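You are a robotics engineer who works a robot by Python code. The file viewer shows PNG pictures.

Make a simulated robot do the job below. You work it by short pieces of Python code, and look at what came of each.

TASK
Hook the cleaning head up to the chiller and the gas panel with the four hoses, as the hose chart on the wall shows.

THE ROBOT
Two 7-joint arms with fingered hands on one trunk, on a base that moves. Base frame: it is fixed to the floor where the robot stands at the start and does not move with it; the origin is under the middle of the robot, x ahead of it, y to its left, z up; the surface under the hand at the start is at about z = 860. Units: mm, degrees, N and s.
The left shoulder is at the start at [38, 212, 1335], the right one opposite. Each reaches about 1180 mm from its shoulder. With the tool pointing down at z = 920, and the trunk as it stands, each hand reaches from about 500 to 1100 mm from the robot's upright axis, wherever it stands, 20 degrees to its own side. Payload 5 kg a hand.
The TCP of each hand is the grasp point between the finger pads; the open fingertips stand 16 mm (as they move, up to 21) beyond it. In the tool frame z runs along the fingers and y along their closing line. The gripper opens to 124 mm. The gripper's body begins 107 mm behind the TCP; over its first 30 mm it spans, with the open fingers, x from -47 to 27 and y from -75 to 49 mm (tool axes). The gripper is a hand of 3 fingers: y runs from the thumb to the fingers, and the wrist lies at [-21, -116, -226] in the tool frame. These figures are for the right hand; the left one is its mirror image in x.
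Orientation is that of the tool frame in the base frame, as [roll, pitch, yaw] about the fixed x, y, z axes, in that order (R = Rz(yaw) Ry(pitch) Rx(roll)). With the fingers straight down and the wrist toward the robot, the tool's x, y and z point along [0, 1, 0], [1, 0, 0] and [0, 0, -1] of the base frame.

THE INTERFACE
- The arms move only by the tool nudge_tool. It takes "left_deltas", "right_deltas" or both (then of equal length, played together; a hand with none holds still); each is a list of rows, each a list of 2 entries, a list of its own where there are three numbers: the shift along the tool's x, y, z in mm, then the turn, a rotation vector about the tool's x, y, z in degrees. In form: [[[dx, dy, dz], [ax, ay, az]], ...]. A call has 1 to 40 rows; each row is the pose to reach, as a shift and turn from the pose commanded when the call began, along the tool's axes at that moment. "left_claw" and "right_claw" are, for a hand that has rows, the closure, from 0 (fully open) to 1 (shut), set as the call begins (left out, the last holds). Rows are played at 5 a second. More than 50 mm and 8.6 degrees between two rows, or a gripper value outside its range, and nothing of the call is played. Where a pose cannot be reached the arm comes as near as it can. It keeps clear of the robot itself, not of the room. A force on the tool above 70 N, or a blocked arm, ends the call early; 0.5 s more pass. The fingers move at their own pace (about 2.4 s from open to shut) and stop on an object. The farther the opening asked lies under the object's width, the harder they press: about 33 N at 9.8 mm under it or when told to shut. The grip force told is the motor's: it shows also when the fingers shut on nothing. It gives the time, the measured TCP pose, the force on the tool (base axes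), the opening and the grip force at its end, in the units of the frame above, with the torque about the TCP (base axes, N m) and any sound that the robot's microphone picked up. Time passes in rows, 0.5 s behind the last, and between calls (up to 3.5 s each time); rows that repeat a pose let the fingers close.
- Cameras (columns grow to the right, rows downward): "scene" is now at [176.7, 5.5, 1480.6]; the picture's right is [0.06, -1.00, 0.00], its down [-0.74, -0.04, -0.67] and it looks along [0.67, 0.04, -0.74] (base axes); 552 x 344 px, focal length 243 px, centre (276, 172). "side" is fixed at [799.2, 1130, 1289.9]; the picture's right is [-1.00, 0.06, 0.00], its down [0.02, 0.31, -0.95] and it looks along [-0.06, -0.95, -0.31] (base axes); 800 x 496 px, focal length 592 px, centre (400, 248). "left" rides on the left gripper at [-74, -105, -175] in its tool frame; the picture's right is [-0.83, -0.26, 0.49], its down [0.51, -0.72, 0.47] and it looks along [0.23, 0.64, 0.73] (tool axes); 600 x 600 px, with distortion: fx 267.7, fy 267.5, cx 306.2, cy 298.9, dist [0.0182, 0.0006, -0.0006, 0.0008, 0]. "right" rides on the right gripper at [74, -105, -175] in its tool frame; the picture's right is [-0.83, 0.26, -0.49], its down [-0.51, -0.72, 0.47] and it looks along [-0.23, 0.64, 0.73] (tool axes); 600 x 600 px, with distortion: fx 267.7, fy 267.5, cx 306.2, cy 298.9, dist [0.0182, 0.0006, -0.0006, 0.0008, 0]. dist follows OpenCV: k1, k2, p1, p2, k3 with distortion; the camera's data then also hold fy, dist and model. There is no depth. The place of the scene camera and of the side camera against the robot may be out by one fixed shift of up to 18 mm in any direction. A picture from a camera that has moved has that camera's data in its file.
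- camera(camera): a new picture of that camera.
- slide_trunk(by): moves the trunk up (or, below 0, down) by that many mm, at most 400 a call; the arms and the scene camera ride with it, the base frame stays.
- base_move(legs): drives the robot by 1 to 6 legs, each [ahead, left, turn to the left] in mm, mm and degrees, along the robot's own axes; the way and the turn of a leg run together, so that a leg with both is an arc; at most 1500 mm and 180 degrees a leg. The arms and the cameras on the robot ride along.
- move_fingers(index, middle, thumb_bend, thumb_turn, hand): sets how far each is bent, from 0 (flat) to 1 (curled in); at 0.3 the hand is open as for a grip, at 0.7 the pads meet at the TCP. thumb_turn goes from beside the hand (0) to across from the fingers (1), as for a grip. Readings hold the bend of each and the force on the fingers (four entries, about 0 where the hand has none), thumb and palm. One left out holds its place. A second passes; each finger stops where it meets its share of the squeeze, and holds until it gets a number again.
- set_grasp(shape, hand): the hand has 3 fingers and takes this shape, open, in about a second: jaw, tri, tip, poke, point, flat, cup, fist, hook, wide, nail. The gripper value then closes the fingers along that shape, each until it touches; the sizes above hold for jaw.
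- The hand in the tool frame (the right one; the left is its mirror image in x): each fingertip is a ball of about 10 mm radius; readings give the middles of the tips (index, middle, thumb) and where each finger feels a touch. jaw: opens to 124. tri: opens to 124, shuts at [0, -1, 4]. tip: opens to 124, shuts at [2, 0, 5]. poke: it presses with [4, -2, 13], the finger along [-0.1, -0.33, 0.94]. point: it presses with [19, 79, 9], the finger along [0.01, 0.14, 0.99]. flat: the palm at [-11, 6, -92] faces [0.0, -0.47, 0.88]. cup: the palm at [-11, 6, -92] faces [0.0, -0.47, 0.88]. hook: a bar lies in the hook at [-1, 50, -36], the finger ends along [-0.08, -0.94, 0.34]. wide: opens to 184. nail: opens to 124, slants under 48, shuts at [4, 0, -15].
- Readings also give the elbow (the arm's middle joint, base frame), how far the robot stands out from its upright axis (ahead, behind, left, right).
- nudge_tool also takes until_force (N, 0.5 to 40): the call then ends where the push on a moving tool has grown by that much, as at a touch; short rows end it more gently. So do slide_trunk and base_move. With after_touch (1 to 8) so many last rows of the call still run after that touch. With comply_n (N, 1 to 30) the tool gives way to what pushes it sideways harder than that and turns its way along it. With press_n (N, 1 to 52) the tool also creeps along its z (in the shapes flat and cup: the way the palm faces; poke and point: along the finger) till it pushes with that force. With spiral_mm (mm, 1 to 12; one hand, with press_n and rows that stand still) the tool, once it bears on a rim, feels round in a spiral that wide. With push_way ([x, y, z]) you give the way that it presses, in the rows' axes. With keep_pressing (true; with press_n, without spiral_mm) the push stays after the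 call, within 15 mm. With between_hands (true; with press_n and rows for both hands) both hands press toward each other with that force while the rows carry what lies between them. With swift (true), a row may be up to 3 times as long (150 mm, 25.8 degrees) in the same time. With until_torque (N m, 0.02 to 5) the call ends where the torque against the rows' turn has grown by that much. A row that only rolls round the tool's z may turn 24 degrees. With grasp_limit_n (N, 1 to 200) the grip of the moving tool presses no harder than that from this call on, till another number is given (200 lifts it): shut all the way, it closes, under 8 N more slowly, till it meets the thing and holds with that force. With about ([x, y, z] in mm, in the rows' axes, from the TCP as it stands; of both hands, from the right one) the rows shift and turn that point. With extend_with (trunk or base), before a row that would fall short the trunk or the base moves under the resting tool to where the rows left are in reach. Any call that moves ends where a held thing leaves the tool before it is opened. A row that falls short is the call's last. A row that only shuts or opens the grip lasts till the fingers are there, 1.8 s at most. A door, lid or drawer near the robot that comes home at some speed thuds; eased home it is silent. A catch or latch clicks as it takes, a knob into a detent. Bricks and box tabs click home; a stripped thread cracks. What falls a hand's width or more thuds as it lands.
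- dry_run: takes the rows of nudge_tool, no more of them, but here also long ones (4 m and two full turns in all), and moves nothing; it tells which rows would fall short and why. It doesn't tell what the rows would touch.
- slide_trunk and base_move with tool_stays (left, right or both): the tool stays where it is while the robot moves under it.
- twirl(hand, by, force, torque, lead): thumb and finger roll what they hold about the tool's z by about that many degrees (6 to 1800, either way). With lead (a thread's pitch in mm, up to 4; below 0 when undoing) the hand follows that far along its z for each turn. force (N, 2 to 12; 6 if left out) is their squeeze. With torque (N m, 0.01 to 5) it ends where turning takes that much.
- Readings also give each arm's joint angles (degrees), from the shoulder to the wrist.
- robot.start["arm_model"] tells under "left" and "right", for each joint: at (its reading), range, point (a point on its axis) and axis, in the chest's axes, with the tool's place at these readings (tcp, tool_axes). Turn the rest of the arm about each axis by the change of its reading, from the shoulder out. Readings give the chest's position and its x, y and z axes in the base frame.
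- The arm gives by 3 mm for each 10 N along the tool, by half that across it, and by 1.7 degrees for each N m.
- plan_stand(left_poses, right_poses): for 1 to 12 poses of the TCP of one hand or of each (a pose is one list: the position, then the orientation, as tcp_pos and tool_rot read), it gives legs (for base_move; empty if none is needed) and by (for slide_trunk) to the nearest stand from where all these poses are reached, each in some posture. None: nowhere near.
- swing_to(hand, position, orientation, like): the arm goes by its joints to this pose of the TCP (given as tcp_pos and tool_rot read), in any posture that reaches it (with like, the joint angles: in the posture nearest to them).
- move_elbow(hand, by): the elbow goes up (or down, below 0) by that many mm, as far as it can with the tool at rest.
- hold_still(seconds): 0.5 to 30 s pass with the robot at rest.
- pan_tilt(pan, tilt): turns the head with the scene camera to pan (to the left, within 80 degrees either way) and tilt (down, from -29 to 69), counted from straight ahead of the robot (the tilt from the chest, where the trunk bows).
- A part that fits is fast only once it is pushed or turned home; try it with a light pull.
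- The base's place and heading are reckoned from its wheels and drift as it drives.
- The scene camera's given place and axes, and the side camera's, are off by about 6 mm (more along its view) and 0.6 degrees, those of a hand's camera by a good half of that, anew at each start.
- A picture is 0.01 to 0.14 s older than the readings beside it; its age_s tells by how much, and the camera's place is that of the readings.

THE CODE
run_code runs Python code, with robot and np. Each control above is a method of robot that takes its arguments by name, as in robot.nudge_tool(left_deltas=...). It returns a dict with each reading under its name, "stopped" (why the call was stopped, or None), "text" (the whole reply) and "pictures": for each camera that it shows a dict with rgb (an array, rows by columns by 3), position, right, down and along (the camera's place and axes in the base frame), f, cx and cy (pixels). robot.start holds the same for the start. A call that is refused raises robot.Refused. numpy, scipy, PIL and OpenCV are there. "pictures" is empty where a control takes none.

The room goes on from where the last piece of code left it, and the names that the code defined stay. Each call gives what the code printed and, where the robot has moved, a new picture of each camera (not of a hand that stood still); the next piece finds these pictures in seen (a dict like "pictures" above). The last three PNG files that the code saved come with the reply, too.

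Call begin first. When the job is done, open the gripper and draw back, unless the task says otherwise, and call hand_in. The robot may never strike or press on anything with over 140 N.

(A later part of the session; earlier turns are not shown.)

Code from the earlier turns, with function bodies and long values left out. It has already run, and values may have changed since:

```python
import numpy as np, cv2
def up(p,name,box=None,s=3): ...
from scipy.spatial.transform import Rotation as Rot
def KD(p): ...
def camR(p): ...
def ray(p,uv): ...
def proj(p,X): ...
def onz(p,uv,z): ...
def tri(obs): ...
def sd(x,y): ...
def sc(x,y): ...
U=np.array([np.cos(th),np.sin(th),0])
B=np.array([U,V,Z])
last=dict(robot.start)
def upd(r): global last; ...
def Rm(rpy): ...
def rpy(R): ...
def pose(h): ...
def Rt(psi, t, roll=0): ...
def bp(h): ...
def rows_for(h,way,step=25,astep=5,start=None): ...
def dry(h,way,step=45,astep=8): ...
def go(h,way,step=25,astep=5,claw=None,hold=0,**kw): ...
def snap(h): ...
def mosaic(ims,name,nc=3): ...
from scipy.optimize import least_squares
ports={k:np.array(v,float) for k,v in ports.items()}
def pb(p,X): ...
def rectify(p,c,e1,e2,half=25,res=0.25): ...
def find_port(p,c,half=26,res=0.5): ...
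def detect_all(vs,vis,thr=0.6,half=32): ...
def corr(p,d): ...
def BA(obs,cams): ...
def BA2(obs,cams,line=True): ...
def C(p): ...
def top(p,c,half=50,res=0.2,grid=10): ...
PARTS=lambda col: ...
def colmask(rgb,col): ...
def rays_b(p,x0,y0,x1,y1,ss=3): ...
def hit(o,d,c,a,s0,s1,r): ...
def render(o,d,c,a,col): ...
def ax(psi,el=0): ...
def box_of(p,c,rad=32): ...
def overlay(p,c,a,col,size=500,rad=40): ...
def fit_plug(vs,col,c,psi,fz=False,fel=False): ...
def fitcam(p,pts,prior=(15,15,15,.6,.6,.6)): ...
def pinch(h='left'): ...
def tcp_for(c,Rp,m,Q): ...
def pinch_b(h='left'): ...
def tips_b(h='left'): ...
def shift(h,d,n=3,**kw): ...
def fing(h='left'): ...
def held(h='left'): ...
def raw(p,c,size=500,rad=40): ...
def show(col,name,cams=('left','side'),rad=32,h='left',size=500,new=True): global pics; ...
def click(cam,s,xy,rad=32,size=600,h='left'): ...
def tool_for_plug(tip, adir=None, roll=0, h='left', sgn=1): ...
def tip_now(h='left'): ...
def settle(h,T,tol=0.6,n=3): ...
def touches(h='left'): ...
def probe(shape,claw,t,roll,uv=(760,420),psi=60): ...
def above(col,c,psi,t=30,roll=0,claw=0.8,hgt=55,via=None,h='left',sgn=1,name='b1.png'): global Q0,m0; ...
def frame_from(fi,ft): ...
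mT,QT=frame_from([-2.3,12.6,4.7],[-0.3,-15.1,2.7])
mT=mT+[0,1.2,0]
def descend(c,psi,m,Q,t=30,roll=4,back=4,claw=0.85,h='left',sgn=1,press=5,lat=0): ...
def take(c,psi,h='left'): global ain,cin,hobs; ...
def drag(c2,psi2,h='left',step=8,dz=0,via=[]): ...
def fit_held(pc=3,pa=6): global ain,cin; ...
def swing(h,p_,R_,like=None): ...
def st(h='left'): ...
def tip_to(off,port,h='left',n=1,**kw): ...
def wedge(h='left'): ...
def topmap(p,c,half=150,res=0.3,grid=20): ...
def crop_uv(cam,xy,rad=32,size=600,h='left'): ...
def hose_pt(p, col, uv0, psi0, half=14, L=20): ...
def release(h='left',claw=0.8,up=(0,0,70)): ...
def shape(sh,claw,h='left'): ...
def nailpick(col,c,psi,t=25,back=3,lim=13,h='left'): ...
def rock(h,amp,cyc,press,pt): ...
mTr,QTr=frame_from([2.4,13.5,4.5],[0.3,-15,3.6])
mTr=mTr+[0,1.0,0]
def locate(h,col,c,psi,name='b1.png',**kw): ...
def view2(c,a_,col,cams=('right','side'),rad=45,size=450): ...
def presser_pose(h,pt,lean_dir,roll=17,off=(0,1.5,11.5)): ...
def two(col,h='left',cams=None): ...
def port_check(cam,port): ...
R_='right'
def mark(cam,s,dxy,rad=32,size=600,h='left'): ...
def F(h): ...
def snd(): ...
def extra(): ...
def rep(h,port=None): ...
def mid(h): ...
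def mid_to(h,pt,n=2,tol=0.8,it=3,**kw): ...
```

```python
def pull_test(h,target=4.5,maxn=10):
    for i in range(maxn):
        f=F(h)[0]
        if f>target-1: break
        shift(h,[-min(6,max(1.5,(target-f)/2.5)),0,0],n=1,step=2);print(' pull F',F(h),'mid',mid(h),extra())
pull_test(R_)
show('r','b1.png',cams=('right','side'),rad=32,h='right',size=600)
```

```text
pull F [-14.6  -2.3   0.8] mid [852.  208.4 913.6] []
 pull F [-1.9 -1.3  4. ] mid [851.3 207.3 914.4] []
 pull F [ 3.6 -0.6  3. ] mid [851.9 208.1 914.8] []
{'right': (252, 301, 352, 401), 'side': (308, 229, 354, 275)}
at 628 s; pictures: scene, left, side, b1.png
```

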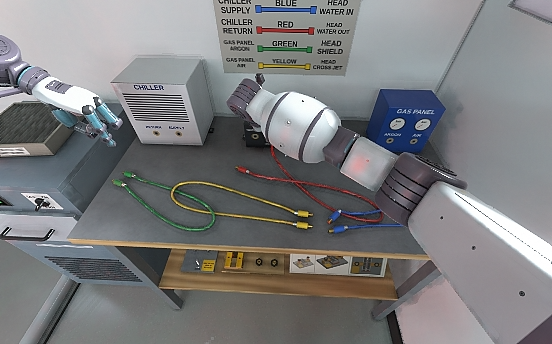

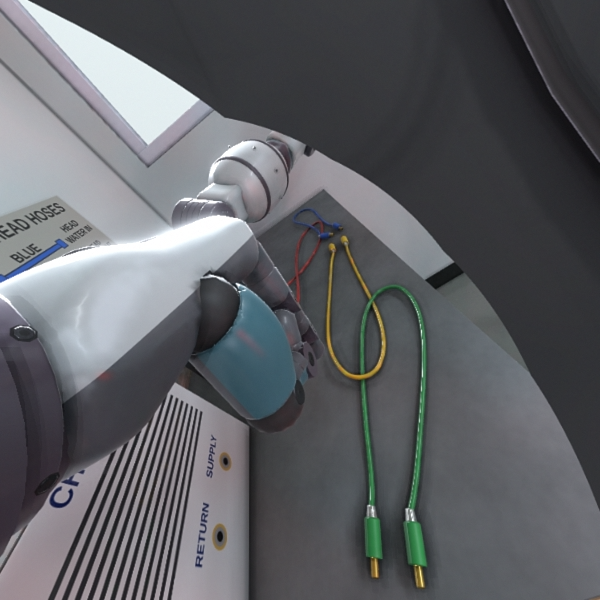

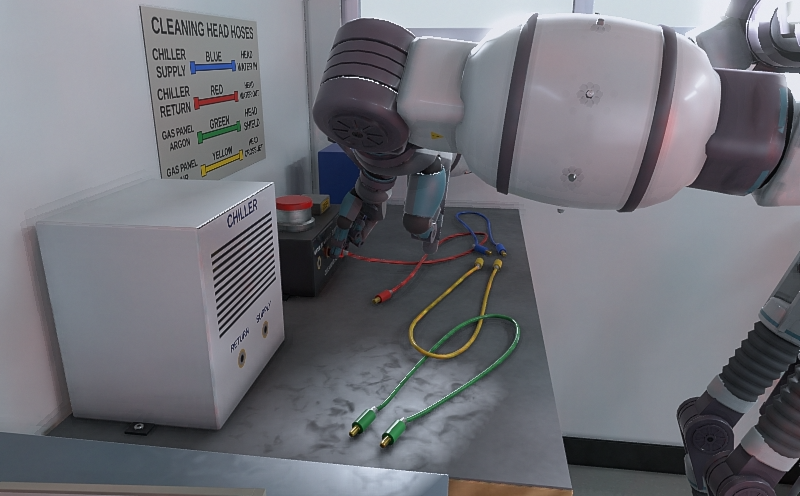

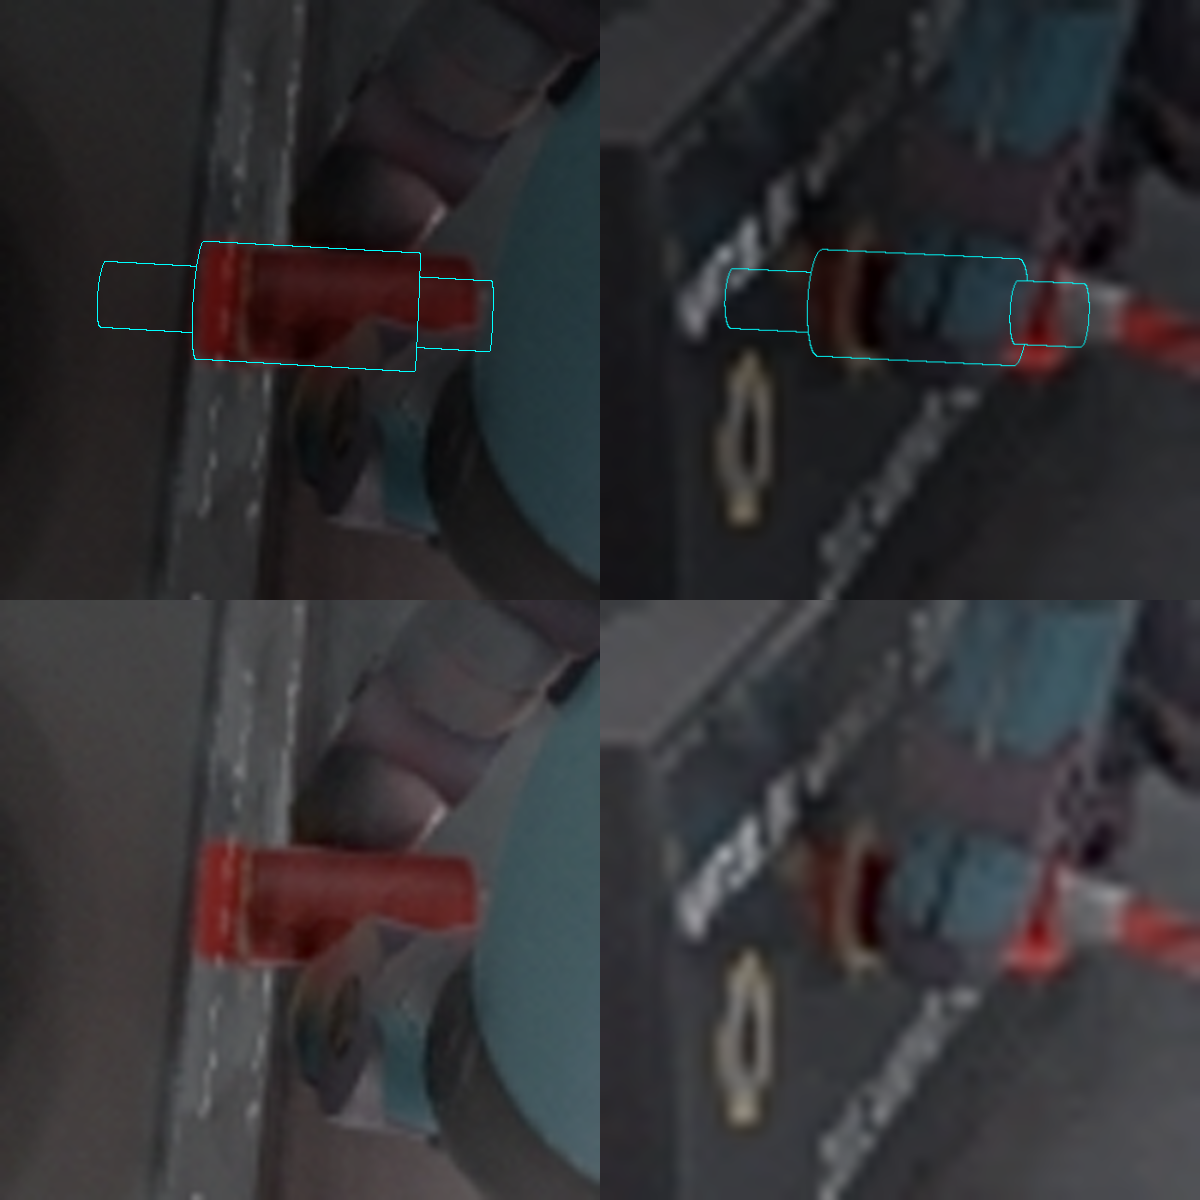

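```python
shift(R_,[1.5,0,0],n=4,claw=0.78);rep(R_)
p_,Rr=bp(R_)
shift(R_,-Rr[:,2]*40+np.array([-5,0,0]),n=0,step=10);rep(R_)
p_,Rr=bp(R_)
way=[(p_+[-60,-20,60],Rr),(np.array([690,120,1040.]),Rt(70,10,0))]
print(dry(R_,way))
go(R_,way,step=30,astep=6,hold=2);st(R_)
```

```text
tcp [850.6 209.1 915.8] tip  F [ 0.3 -0.4  0.3] T [-0.  0. -0.] ff [0.0, 0.0, 0.0, 0.0, 0.0, 0.0] w 27.0 t 629.4 []
tcp [825.9 200.1 949. ] tip  F [-0.1  0.3 -0.7] T [-0. -0.  0.] ff [0.0, 0.1, 0.0, 0.0, 0.0, 0.0] w 27.0 t 630.9 []
every row is in reach
right fingertips at the last pose, as now bent (base frame): [[721.0, -27.0, 1036.0], [683.0, -34.0, 1095.0], [679.0, -4.0, 1038.0]]
right uvz [ 689.4  118.9 1041.3] F [ 0.3  0.3 -0.2] w 27.0 gf 0.0 elb [ 426. -319. 1243.] j [93, 36, -83, 114, 42, -89, 99] t 635.0
at 635 s; pictures: scene, right, side
```

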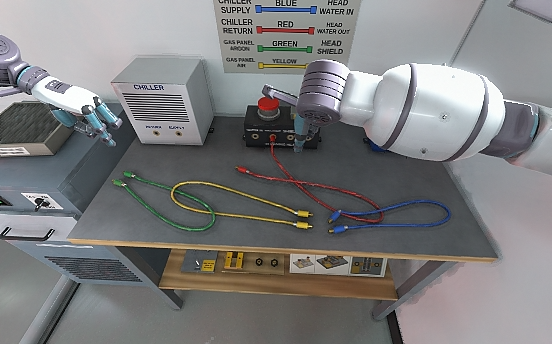

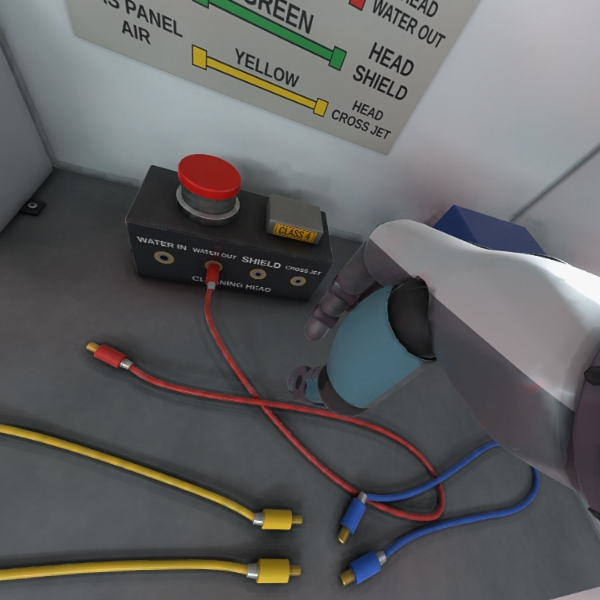

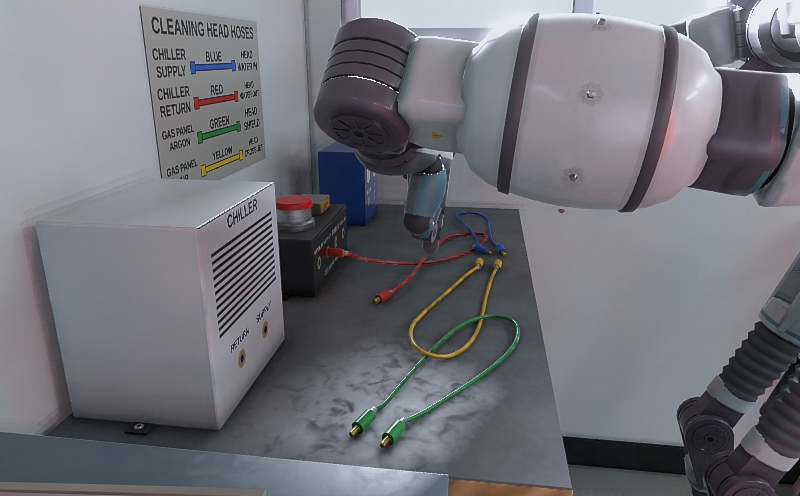

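```python
pr=snap('right');ps=snap('side')
P={}
for nm,col,c,psi in [('y1','y',(577,101),-96),('y2','y',(537,106),-96),('b1','b',(555,15),135),('b2','b',(528,4),104),('r1','r',(730,325),60)]:
    c2,p2,_,rms=fit_plug([pr],col,[*c,868],psi);P[nm]=(c2,p2);print(nm,c2,round(p2,1),round(rms,3))
mosaic([topmap(pr,[640,60,866],220,0.55,20)[:800,:800],cv2.resize(overlay(pr,P['y1'][0],ax(P['y1'][1]),'y',400,50),(800,800))],'b1.png',2)
print(mT,QT,mTr,QTr);st('left');print(last['left_fingertips'])
```

```text
y1 [575.2 102.7 868. ] -95.8 0.141
y2 [537.6 106.4 868. ] -96.9 0.133
b1 [572.   10.8 868. ] 136.1 0.109
b2 [528.9   5.3 868. ] 103.3 0.097
r1 [731.4 323.8 868. ] 55.4 0.537
[-1.3 -0.1  3.7] [[ 1.  -0.1  0. ]
 [ 0.1  1.  -0.1]
 [-0.   0.1  1. ]] [1.3 0.2 4. ] [[ 1.   0.1 -0. ]
 [-0.1  1.  -0. ]
 [ 0.   0.   1. ]]
left uvz [ 635.6  611.1 1070.9] F [-0.1 -1.1 -0.2] w 0.0 gf 0.0 elb [ 222.  784. 1217.] j [69, 66, -46, 77, 126, -92, -84] t 635.0
[[-4.5, 0.8, 4.0], [12.5, -4.7, -56.7], [-7.7, -4.9, -50.1]]
at 635 s; pictures: b1.png
```

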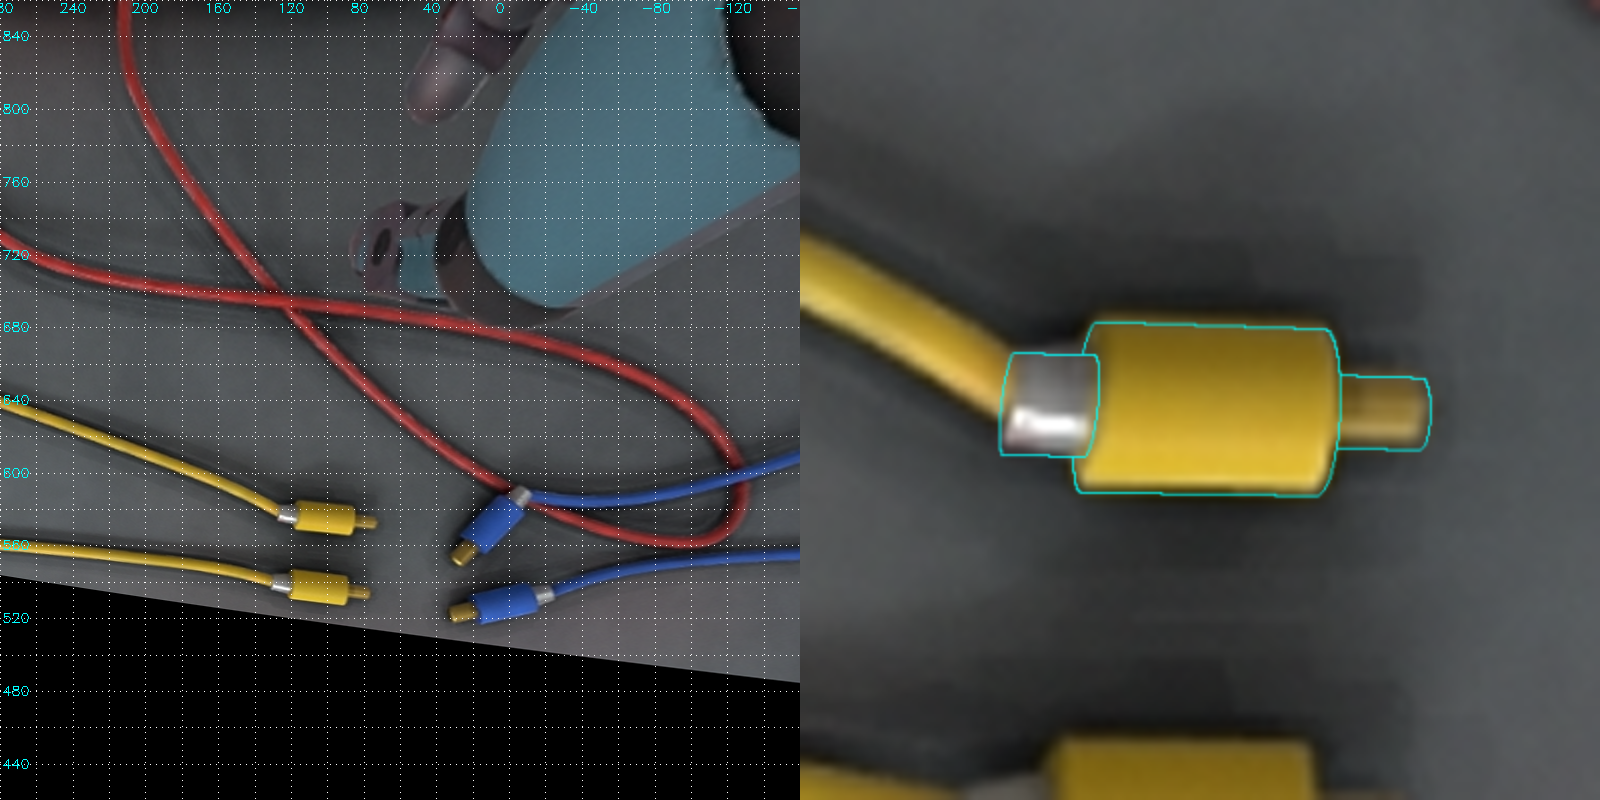

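```python
upd(robot.set_grasp(shape='poke',hand='right'));upd(robot.set_grasp(shape='tip',hand='left'))
shift('left',[0,0,0],claw=0.85,n=8);shift('right',[0,0,0],n=2)
print(last['right_fingertips'],last['left_fingertips'])
c,psi=P['y1'];a_=ax(psi)
Tp=presser_pose('right',[*(c+23*a_)[:2],930],psi,15)
Rp=Rt(psi+180,-27,1.5)
Tk=tcp_for([*(c-40*a_)[:2],950],Rp,mT,QT)
print(Tp[0],Tk[0])
print(dry('right',[(Tp[0]+[0,0,80],Tp[1]),Tp]))
print(dry('left',[(Tk[0]+[0,100,80],Tk[1]),Tk]))
```

```text
[[4.7, 1.9, 4.4], [-12.8, -3.9, -56.8], [9.3, -3.5, -49.8]] [[-2.7, 18.6, 5.4], [12.1, -4.5, -56.7], [-0.2, -20.3, 4.0]]
[576.8  72.  944.5] [579.3 145.4 952.7]
every row is in reach
right fingertips at the last pose, as now bent (base frame): [[575.0, -38.0, 941.0], [587.0, -64.0, 998.0], [566.0, -56.0, 992.0]]
every row is in reach
left fingertips at the last pose, as now bent (base frame): [[613.0, 23.0, 948.0], [598.0, 69.0, 997.0], [575.0, 34.0, 948.0]]
at 642 s; pictures: scene, right, left, side
```

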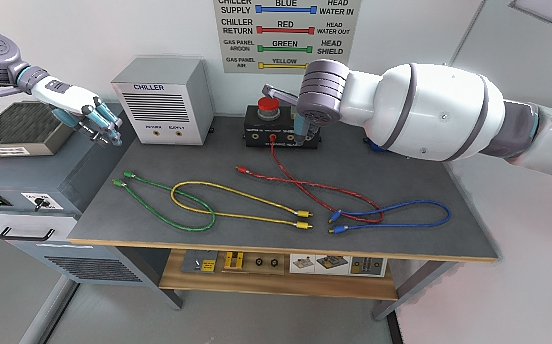

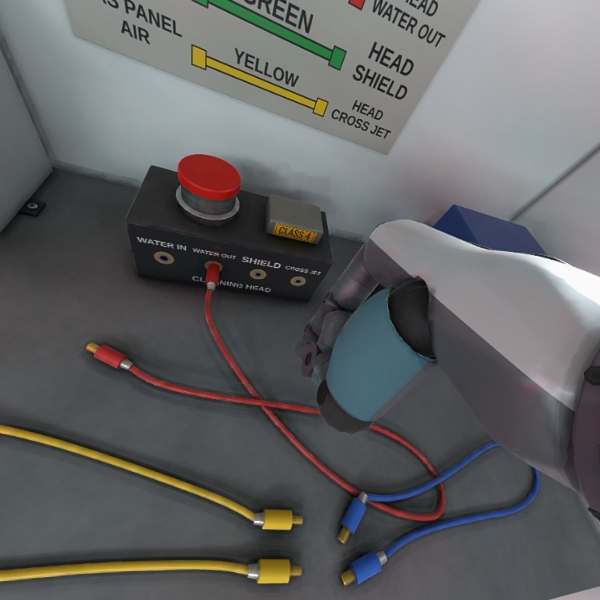

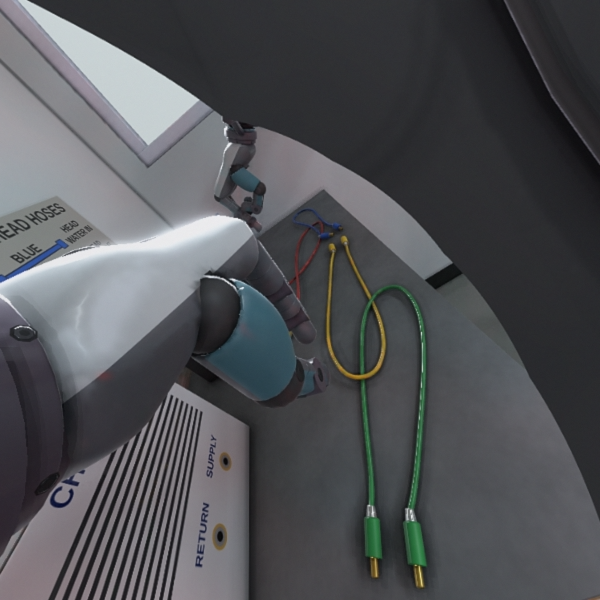

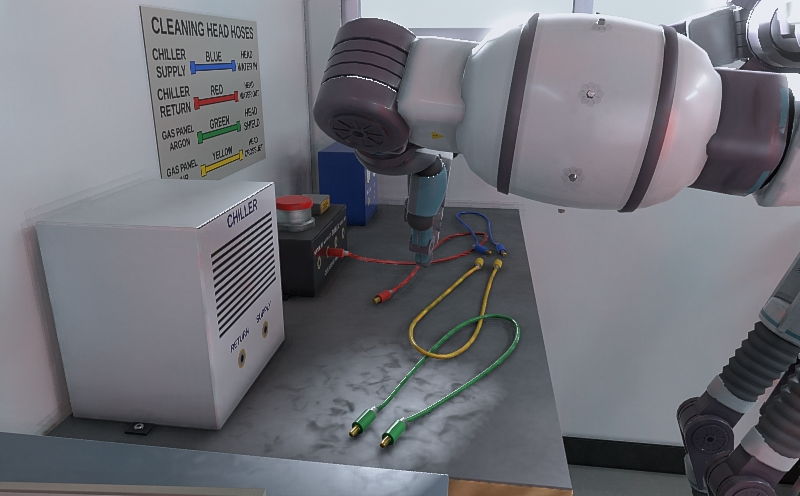

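```python
def elb(h): return B@np.array(last[h+'_elbow'])
def elbow(h,by):
    r=upd(robot.move_elbow(hand=h,by=by));
    if r['stopped']: print(r['stopped'])
    st(h)
def go_safe(h,way,step=25,astep=5,chunk=4,lim=-325,fix=60,**kw):
    # move in chunks, keep the right elbow off the side wall
    p0,R0=bp(h);rows=rows_for(h,way,step,astep)
    Ts=[(p0+R0@np.array(d),R0@Rot.from_rotvec(np.radians(a)).as_matrix()) for d,a in rows]
    idx=list(range(chunk-1,len(Ts)-1,chunk))+[len(Ts)-1]
    for i in idx:
        r=go(h,[Ts[i]],step=step*1.2,astep=min(8,astep*1.2),**kw)
        if r['stopped']: break
        if h=='right' and elb(h)[1]<lim: print('elbow',elb(h));elbow(h,fix)
    st(h)
elbow('right',150)
elbow('right',80)
```

```text
right uvz [ 689.3  120.2 1043.5] F [-0.8  0.3 -0.6] w 0.2 gf 0.0 elb [ 442. -305. 1387.] j [116, 34, -110, 114, 51, -74, 114] t 643.8
right uvz [ 689.   120.3 1043.3] F [-0.9 -0.2  0.2] w 0.2 gf 0.1 elb [ 443. -277. 1459.] j [126, 30, -123, 114, 55, -66, 120] t 645.1
at 645 s; pictures: scene, side
```

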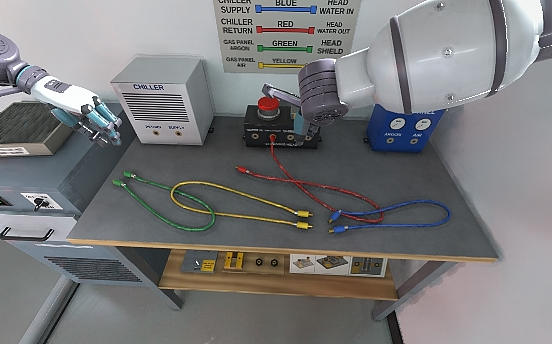

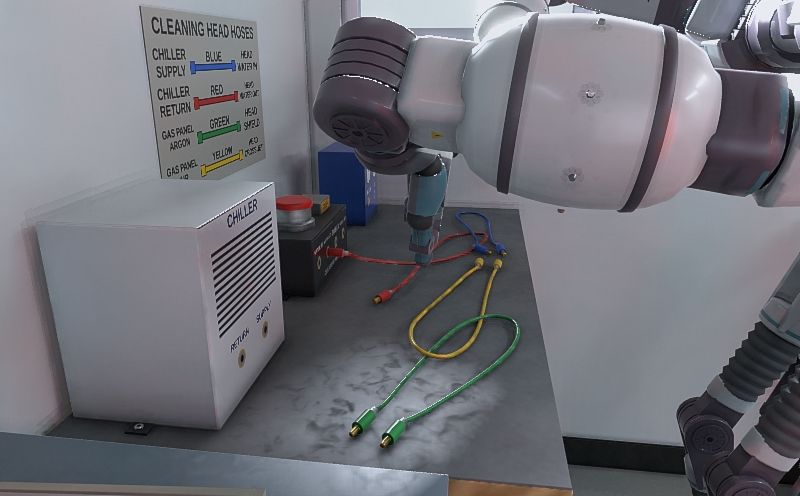

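```python
am=robot.start['arm_model'];print(am['right'])
print({k:last[k] for k in last if 'chest' in k})
```

```text
{'at': [62.6, 25.08, -3.41, 108.89, 28.08, -114.77, 11.98], 'range': [[-66.0, 170.0], [-23.0, 147.0], [-147.0, 147.0], [2.0, 144.0], [-164.0, 164.0], [-115.0, 115.0], [-172.0, 172.0]], 'point': [[20.0, -128.0, 0.0], [20.0, -211.7, 0.0], [135.4, -272.6, -59.8], [422.0, -412.6, -168.0], [482.5, -399.8, -36.0], [541.2, -343.2, 253.1], [585.3, -343.2, 220.2]], 'axis': [[0.0, -1.0, 0.0], [-0.4602, 0.0, -0.8878], [0.8041, -0.4239, -0.4168], [-0.3483, -0.9041, 0.2476], [0.1954, 0.1883, 0.9625], [0.1242, -0.9782, 0.1662], [0.8014, 0.0002, -0.5981]], 'slides': [False, False, False, False, False, False, False], 'tcp': [715.5, -321.8, 69.0], 'tool_axes': [[0.0, 1.0, 0.0003], [0.96, -0.0001, 0.2801], [0.2801, 0.0002, -0.96]]}
{'chest position': [41.0, 142.8, 1339.2], 'chest axes': [[0.9393, -0.1888, -0.2864], [0.1971, 0.9804, 0.0002], [0.2807, -0.0566, 0.9581]]}
at 645 s; pictures: none, as the robot has not moved
```

```python
def chest():
    return B@np.array(last['chest position']),B@np.array(last['chest axes']).T
def fk(h,q,ch=None):
    m=am[h];cp,cR=chest() if ch is None else ch
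    R=np.eye(3);t=np.zeros(3);pts=[]
    for i in range(7):
        pt=np.array(m['point'][i]);pts.append(R@pt+t)
        Ri=Rot.from_rotvec(np.array(m['axis'][i])/np.linalg.norm(m['axis'][i])*np.radians(q[i]-m['at'][i])).as_matrix()
        t=t+R@(pt-Ri@pt);R=R@Ri
    return cp+cR@(R@np.array(m['tcp'])+t),cR@R@np.array(m['tool_axes']).T,np.array([cp+cR@x for x in pts])
for h in('left','right'):
    p_,R_x,pts=fk(h,last[h+'_joint angles']);print(h,p_-bp(h)[0],np.degrees(Rot.from_matrix(R_x.T@bp(h)[1]).magnitude()),pts[3]-elb(h));print(pts.round())
def ik(h,T,q0,q3=None,ch=None):
    lo,hi=np.array(am[h]['range']).T
    def f(q):
        p_,R_,pts=fk(h,q,ch);r=[(p_-T[0]),Rot.from_matrix(R_.T@T[1]).as_rotvec()*300]
        r.append([(q[2]-q3)*0.3] if q3 is not None else (q-q0)*0.01)
        return np.concatenate(r)
    s=least_squares(f,np.clip(q0,lo+1.1,hi-1.1),bounds=(lo+1,hi-1),max_nfev=60);return s.x,np.linalg.norm(s.fun[:6])
def postures(h,T,q0=None,q3s=range(-140,21,20),ch=None):
    q0=np.array(last[h+'_joint angles']) if q0 is None else np.array(q0,float)
    for q3 in q3s:
        q,e=ik(h,T,q0,q3,ch);pts=fk(h,q,ch)[2]
        print(q.round().astype(int).tolist(),'err',round(e,1),'elb',pts[3].round(),'wr',pts[5].round())
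postures('right',presser_pose('right',[*(c+23*a_)[:2],868],psi,15),q0=[110,30,-110,114,55,-40,20])
```

```text
left [ 0.2 -0.2 -0. ] 0.12118085522406394 [1.4 0.8 3.6]
[[  32.  276. 1333.]
 [  32.  360. 1334.]
 [  79.  490. 1298.]
 [ 223.  785. 1221.]
 [ 367.  807. 1226.]
 [ 665.  781. 1258.]
 [ 662.  737. 1224.]]
right [ 1.2 -1.5 -0.9] 0.2106456074245165 [-0.5  0.5 -0.2]
[[  31.   20. 1333.]
 [  31.  -64. 1333.]
 [ 148. -135. 1375.]
 [ 442. -277. 1459.]
 [ 504. -159. 1399.]
 [ 561.  102. 1261.]
 [ 595.   97. 1218.]]
[112, 46, -132, 106, 163, -18, -95] err 0.2 elb [ 384. -389. 1342.] wr [ 581.  -99. 1071.]
[104, 50, -120, 106, 140, -21, -76] err 0.0 elb [ 362. -410. 1299.] wr [ 581.  -99. 1070.]
[89, 53, -100, 106, 119, -30, -60] err 0.0 elb [ 328. -426. 1231.] wr [ 581.  -99. 1070.]
[73, 53, -80, 106, 106, -39, -53] err 0.0 elb [ 297. -426. 1166.] wr [ 581.  -99. 1070.]
[58, 50, -60, 106, 97, -49, -50] err 0.0 elb [ 265. -409. 1097.] wr [ 581.  -99. 1070.]
[45, 42, -40, 106, 87, -63, -50] err 0.0 elb [ 230. -366. 1018.] wr [ 581.  -99. 1070.]
[35, 27, -20, 106, 76, -81, -52] err 0.0 elb [ 196. -271.  933.] wr [ 581.  -99. 1070.]
[31, 5, 0, 106, 59, -103, -62] err 0.0 elb [ 181. -106.  880.] wr [ 581.  -99. 1070.]
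[32, -8, 11, 106, 47, -114, -71] err 0.2 elb [190.  -5. 884.] wr [ 581. -100. 1070.]
at 645 s; pictures: none, as the robot has not moved
```

```python
postures('right',bp('right'),q3s=range(-120,1,20))
for by in (-230,-200):
    elbow('right',by)
```

```text
[124, 31, -120, 114, 54, -68, 119] err 0.0 elb [ 443. -283. 1444.] wr [ 560.  103. 1262.]
[107, 36, -100, 114, 48, -80, 109] err 0.0 elb [ 439. -317. 1333.] wr [ 560.  103. 1262.]
[90, 36, -80, 114, 40, -91, 98] err 0.0 elb [ 424. -317. 1225.] wr [ 560.  103. 1262.]
[74, 31, -60, 114, 30, -100, 85] err 0.0 elb [ 399. -283. 1117.] wr [ 560.  103. 1262.]
[58, 19, -40, 114, 14, -107, 66] err 0.0 elb [ 357. -198. 1008.] wr [ 560.  103. 1262.]
[46, -2, -20, 114, -10, -108, 39] err 0.0 elb [294. -32. 934.] wr [ 560.  103. 1262.]
[41, -22, -6, 114, -28, -101, 17] err 0.1 elb [249. 119. 947.] wr [ 560.  103. 1262.]
right uvz [ 688.9  120.3 1043. ] F [ 0.3  0.3 -0.9] w 0.2 gf 0.1 elb [ 423. -318. 1230.] j [90, 36, -80, 114, 41, -90, 98] t 647.3
right uvz [ 688.9  120.4 1043.2] F [ 0.7 -0.6 -0.8] w 0.2 gf 0.0 elb [ 366. -223. 1035.] j [62, 23, -44, 114, 19, -106, 71] t 649.3
at 649 s; pictures: scene, side
```

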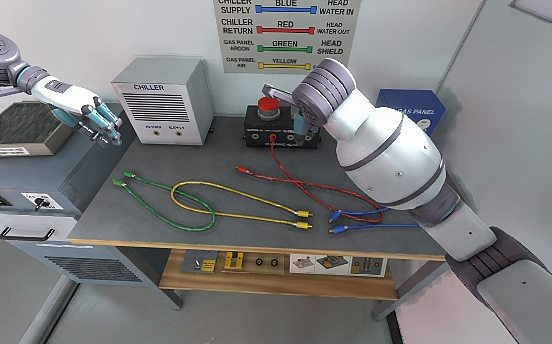

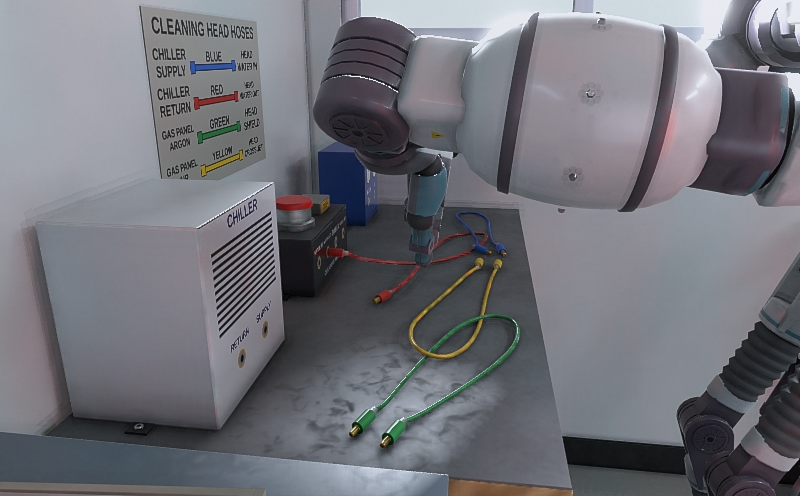

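```python
Tp=presser_pose('right',[*(c+23*a_)[:2],935],psi,15)
go_safe('right',[Tp],step=20,astep=5,chunk=3,lim=-295,fix=-50)
```

```text
elbow [ 307.7 -308.1 1029.3]
right uvz [ 657.9  107.  1015.9] F [-0.1  0.9  0.6] w 0.2 gf 0.1 elb [ 290. -263.  991.] j [50, 28, -35, 120, 28, -86, 42] t 652.7
elbow [ 269.4 -308.   994.6]
right uvz [ 642.3   98.3 1004.2] F [-0.3  0.5 -0.4] w 0.2 gf 0.1 elb [ 249. -233.  943.] j [41, 23, -24, 120, 34, -83, 19] t 655.0
elbow [ 220.4 -311.7  972.6]
right uvz [592.9  78.7 961.6] F [0.2 0.1 0.2] w 0.2 gf 0.0 elb [ 209. -236.  926.] j [36, 22, -14, 114, 66, -85, -33] t 659.2
right uvz [575.7  73.7 950.9] F [-0.2  0.5  0.5] w 0.2 gf 0.0 elb [ 217. -248.  935.] j [37, 24, -15, 110, 75, -89, -47] t 660.2
at 660 s; pictures: scene, right, side
```

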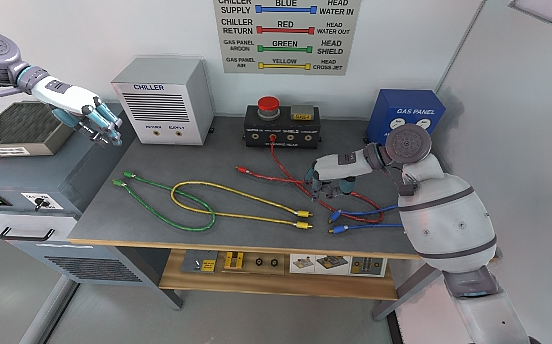

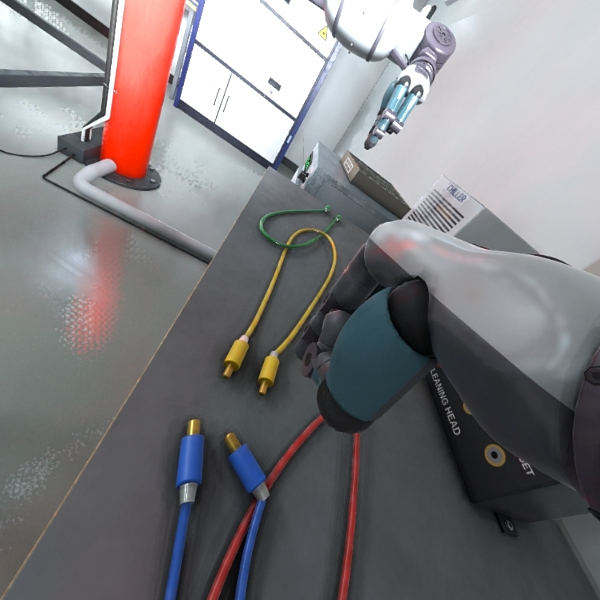

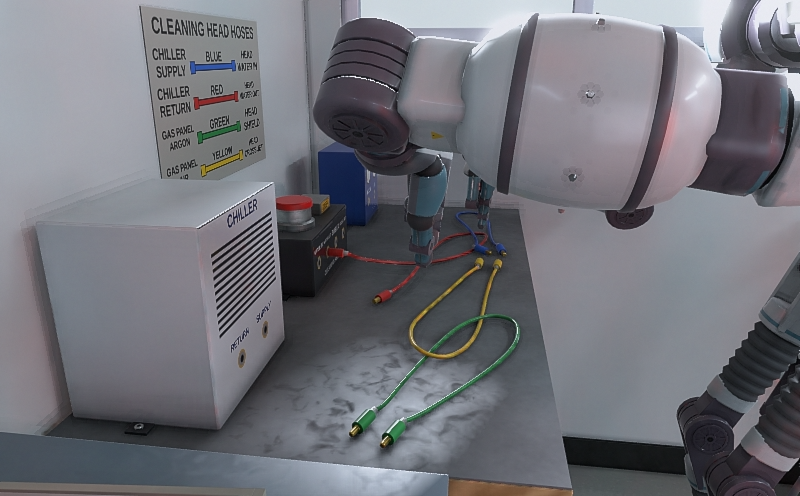

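```python
c2,p2,_,rms=fit_plug([snap('right')],'y',c,psi);print(c2,p2,rms)
print('pick');postures('left',tcp_for([*c[:2],874],Rp,mT,QT),q0=[75,38,-78,100,25,-60,30],q3s=range(-110,-39,20))
for roll in (0,15,25):
    Ri=Rot.from_rotvec(U*np.radians(-roll)).as_matrix()@Rt(180,-32,0)
    print('ins',roll);postures('left',tcp_for(ports['cross']-[14,0,0],Ri,mT,QT),q0=[79,8,-72,73,34,-103,160],q3s=(-90,-70,-50))
go('left',[(Tk[0]+[0,100,80],Tk[1]),Tk],step=30,astep=6,hold=3);st('left')
```

```text
[572.3 102.4 868. ] -95.55095216205285 0.18288128617919325
pick
[92, 40, -110, 120, 17, -53, 119] err 0.0 elb [ 406.  639. 1223.] wr [ 459.  228. 1067.]
[75, 42, -90, 120, 20, -57, 103] err 0.0 elb [ 354.  653. 1133.] wr [ 459.  228. 1067.]
[57, 40, -70, 120, 20, -62, 87] err 0.0 elb [ 297.  640. 1048.] wr [ 459.  228. 1067.]
[41, 32, -50, 120, 19, -68, 70] err 0.0 elb [227. 590. 960.] wr [ 459.  228. 1067.]
ins 0
[87, -2, -90, 57, 32, -106, 165] err 0.0 elb [ 482.  309. 1177.] wr [ 725.  -52. 1093.]
[77, -3, -70, 57, 8, -110, 153] err 0.0 elb [ 451.  296. 1110.] wr [ 725.  -52. 1093.]
[68, -9, -50, 57, -16, -109, 141] err 0.0 elb [ 410.  258. 1057.] wr [ 725.  -52. 1093.]
ins 15
[90, 5, -90, 64, 45, -97, 169] err 0.0 elb [ 492.  362. 1199.] wr [ 735.   -1. 1127.]
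[79, 3, -70, 64, 24, -104, 159] err 0.0 elb [ 462.  348. 1123.] wr [ 735.   -1. 1127.]
[69, -3, -50, 64, 1, -107, 146] err 0.0 elb [ 422.  305. 1060.] wr [ 735.   -1. 1127.]
ins 25
[91, 9, -90, 68, 52, -90, 171] err 0.0 elb [ 493.  397. 1208.] wr [ 743.   37. 1142.]
[80, 7, -70, 68, 34, -99, 162] err 0.0 elb [ 466.  382. 1130.] wr [ 743.   37. 1142.]
[69, 1, -50, 68, 13, -104, 150] err 0.0 elb [ 427.  338. 1063.] wr [ 743.   37. 1142.]
left uvz [580.2 145.7 951.5] F [-0.2 -0.1 -0.4] w 16.6 gf 0.1 elb [ 294.  672. 1081.] j [60, 45, -64, 126, 30, -66, 84] t 665.1
at 665 s; pictures: scene, left, side
```

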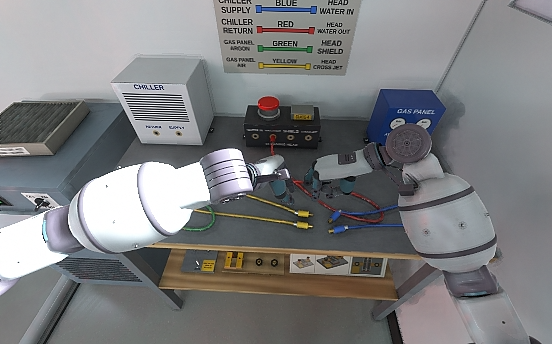

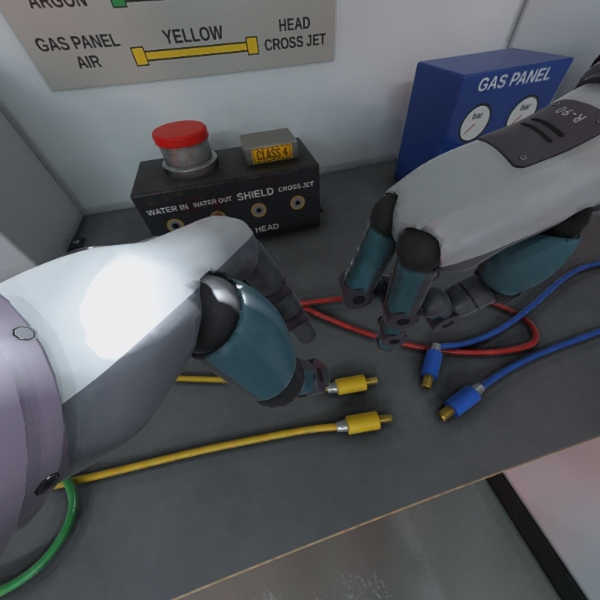

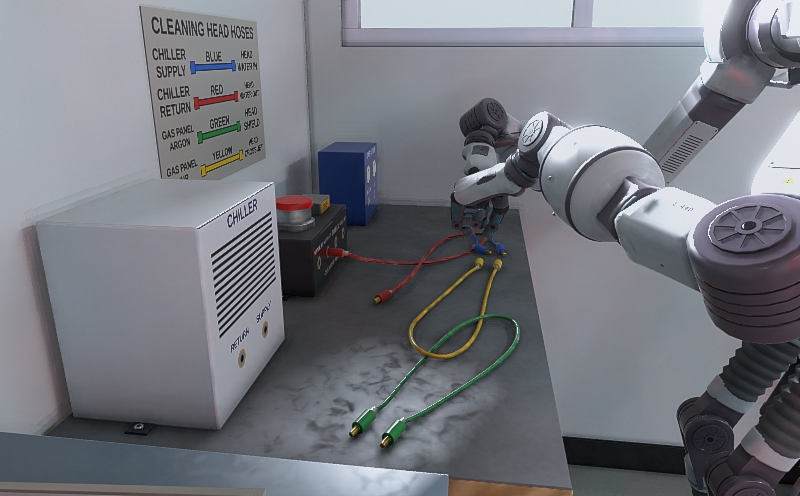

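```python
cR,pR=c2,p2
Tp=presser_pose('right',[*(cR+23*ax(pR))[:2],890],pR,15);go('right',[Tp],step=12,hold=2);settle('right',Tp,0.7,2);st('right')
def loc(h,col,c,psi,rad=45,size=500):
    p=snap(h);c2,psi2,_,rms=fit_plug([p],col,[c[0],c[1],868],psi);print(h,'sees',c2,round(psi2,1),round(rms,3))
    return c2,psi2,overlay(p,c2,ax(psi2),col,size,rad)
cR,pR,i1=loc('right','y',cR,pR);cL,pL,i2=loc('left','y',c,psi)
mosaic([i1,i2],'b1.png',2);print(tips_b('right')[0])
```

```text
err [-0.2 -2.  -1.1] 0.44
right uvz [573.9  69.7 903.4] F [-0.4  0.2  0.1] w 0.2 gf 0.0 elb [ 197. -246.  923.] j [34, 24, -16, 108, 74, -86, -52] t 667.9
right sees [573.4 100.9 868. ] -94.0 0.238
left sees [572.  101.6 868. ] -95.9 0.137
[569.5  73.1 899.6]
at 668 s; pictures: scene, right, side, b1.png
```

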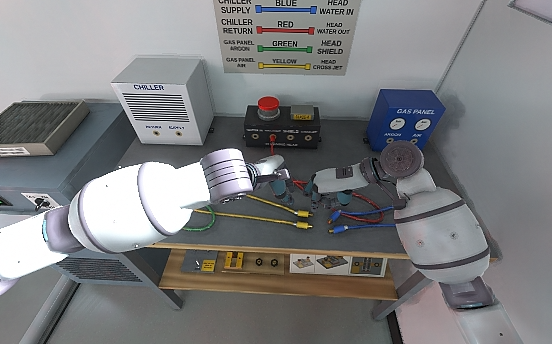

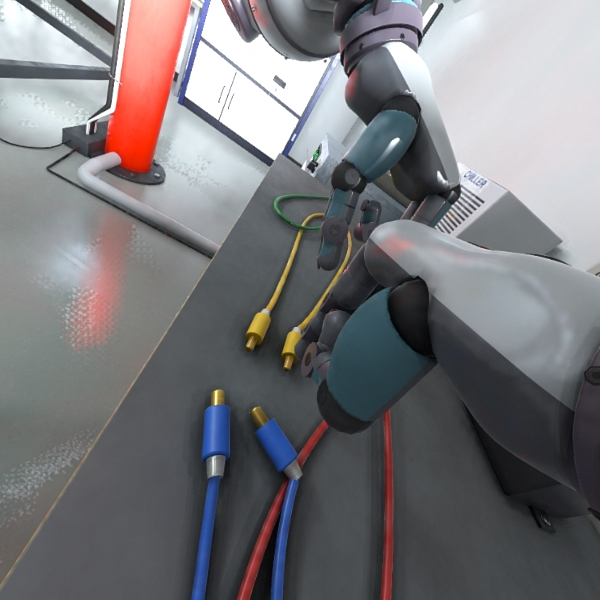

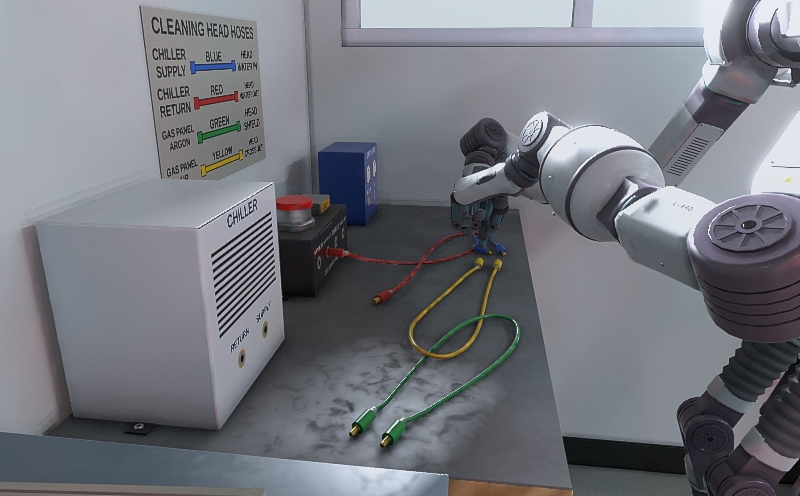

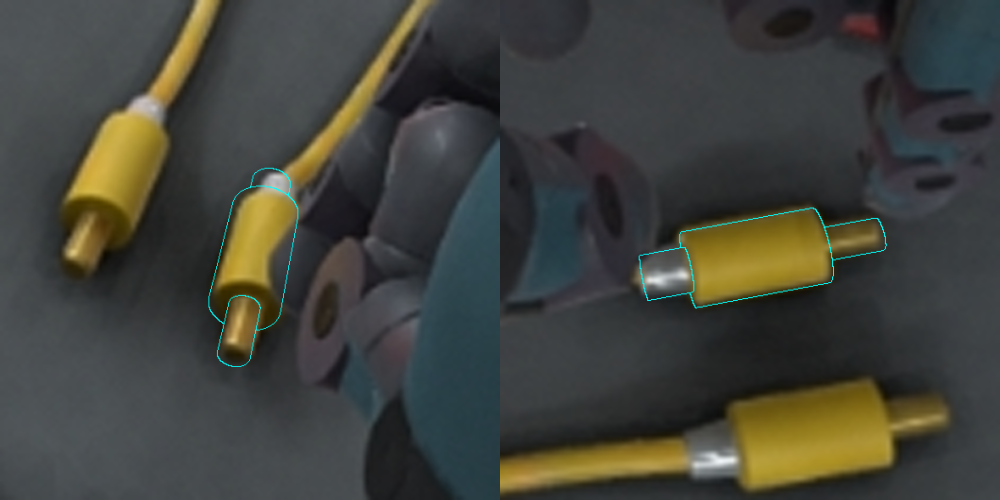

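```python
def press_nose(h,pt,lean_dir,roll=15,T=None,more=3):
    T=presser_pose(h,[pt[0],pt[1],880],lean_dir,roll) if T is None else T
    go(h,[T],step=5,hold=2);settle(h,T,0.7,3)
    shift(h,[0,0,-16],n=1,step=2,until_force=3);print(tips_b(h)[0],F(h))
    if more: shift(h,[0,0,-more],n=2,step=1.5);print(tips_b(h)[0],F(h),last[h+'_finger forces'])
press_nose('right',[571,78.7],-95.7)
pl=snap('left');pr=snap('right');ps=snap('side')
cc=np.array([*(cL+1*ax(pL))[:2],872.3]);ap=ax(pL,-18)
mosaic([overlay(p,cc,ap,'y',500,45) for p in (pl,pr,ps)]+[raw(p,cc,500,45) for p in (pl,pr,ps)],'b1.png',3)
```

```text
err [-0.3 -0.4 -0.2] 0.14
STOPPED stopped in row 8 (right hand): the force on the tool changed by as much as was asked; the commanded pose now lies on the row's line, as far along as the tool got
[572.5  74.6 881.3] [0.9 0.2 1.4]
[570.9  73.9 880. ] [ 0.7 -1.1  1.4] [2.4, 0.1, 0.0, 0.0, 0.0, 0.0]
at 674 s; pictures: scene, right, side, b1.png
```

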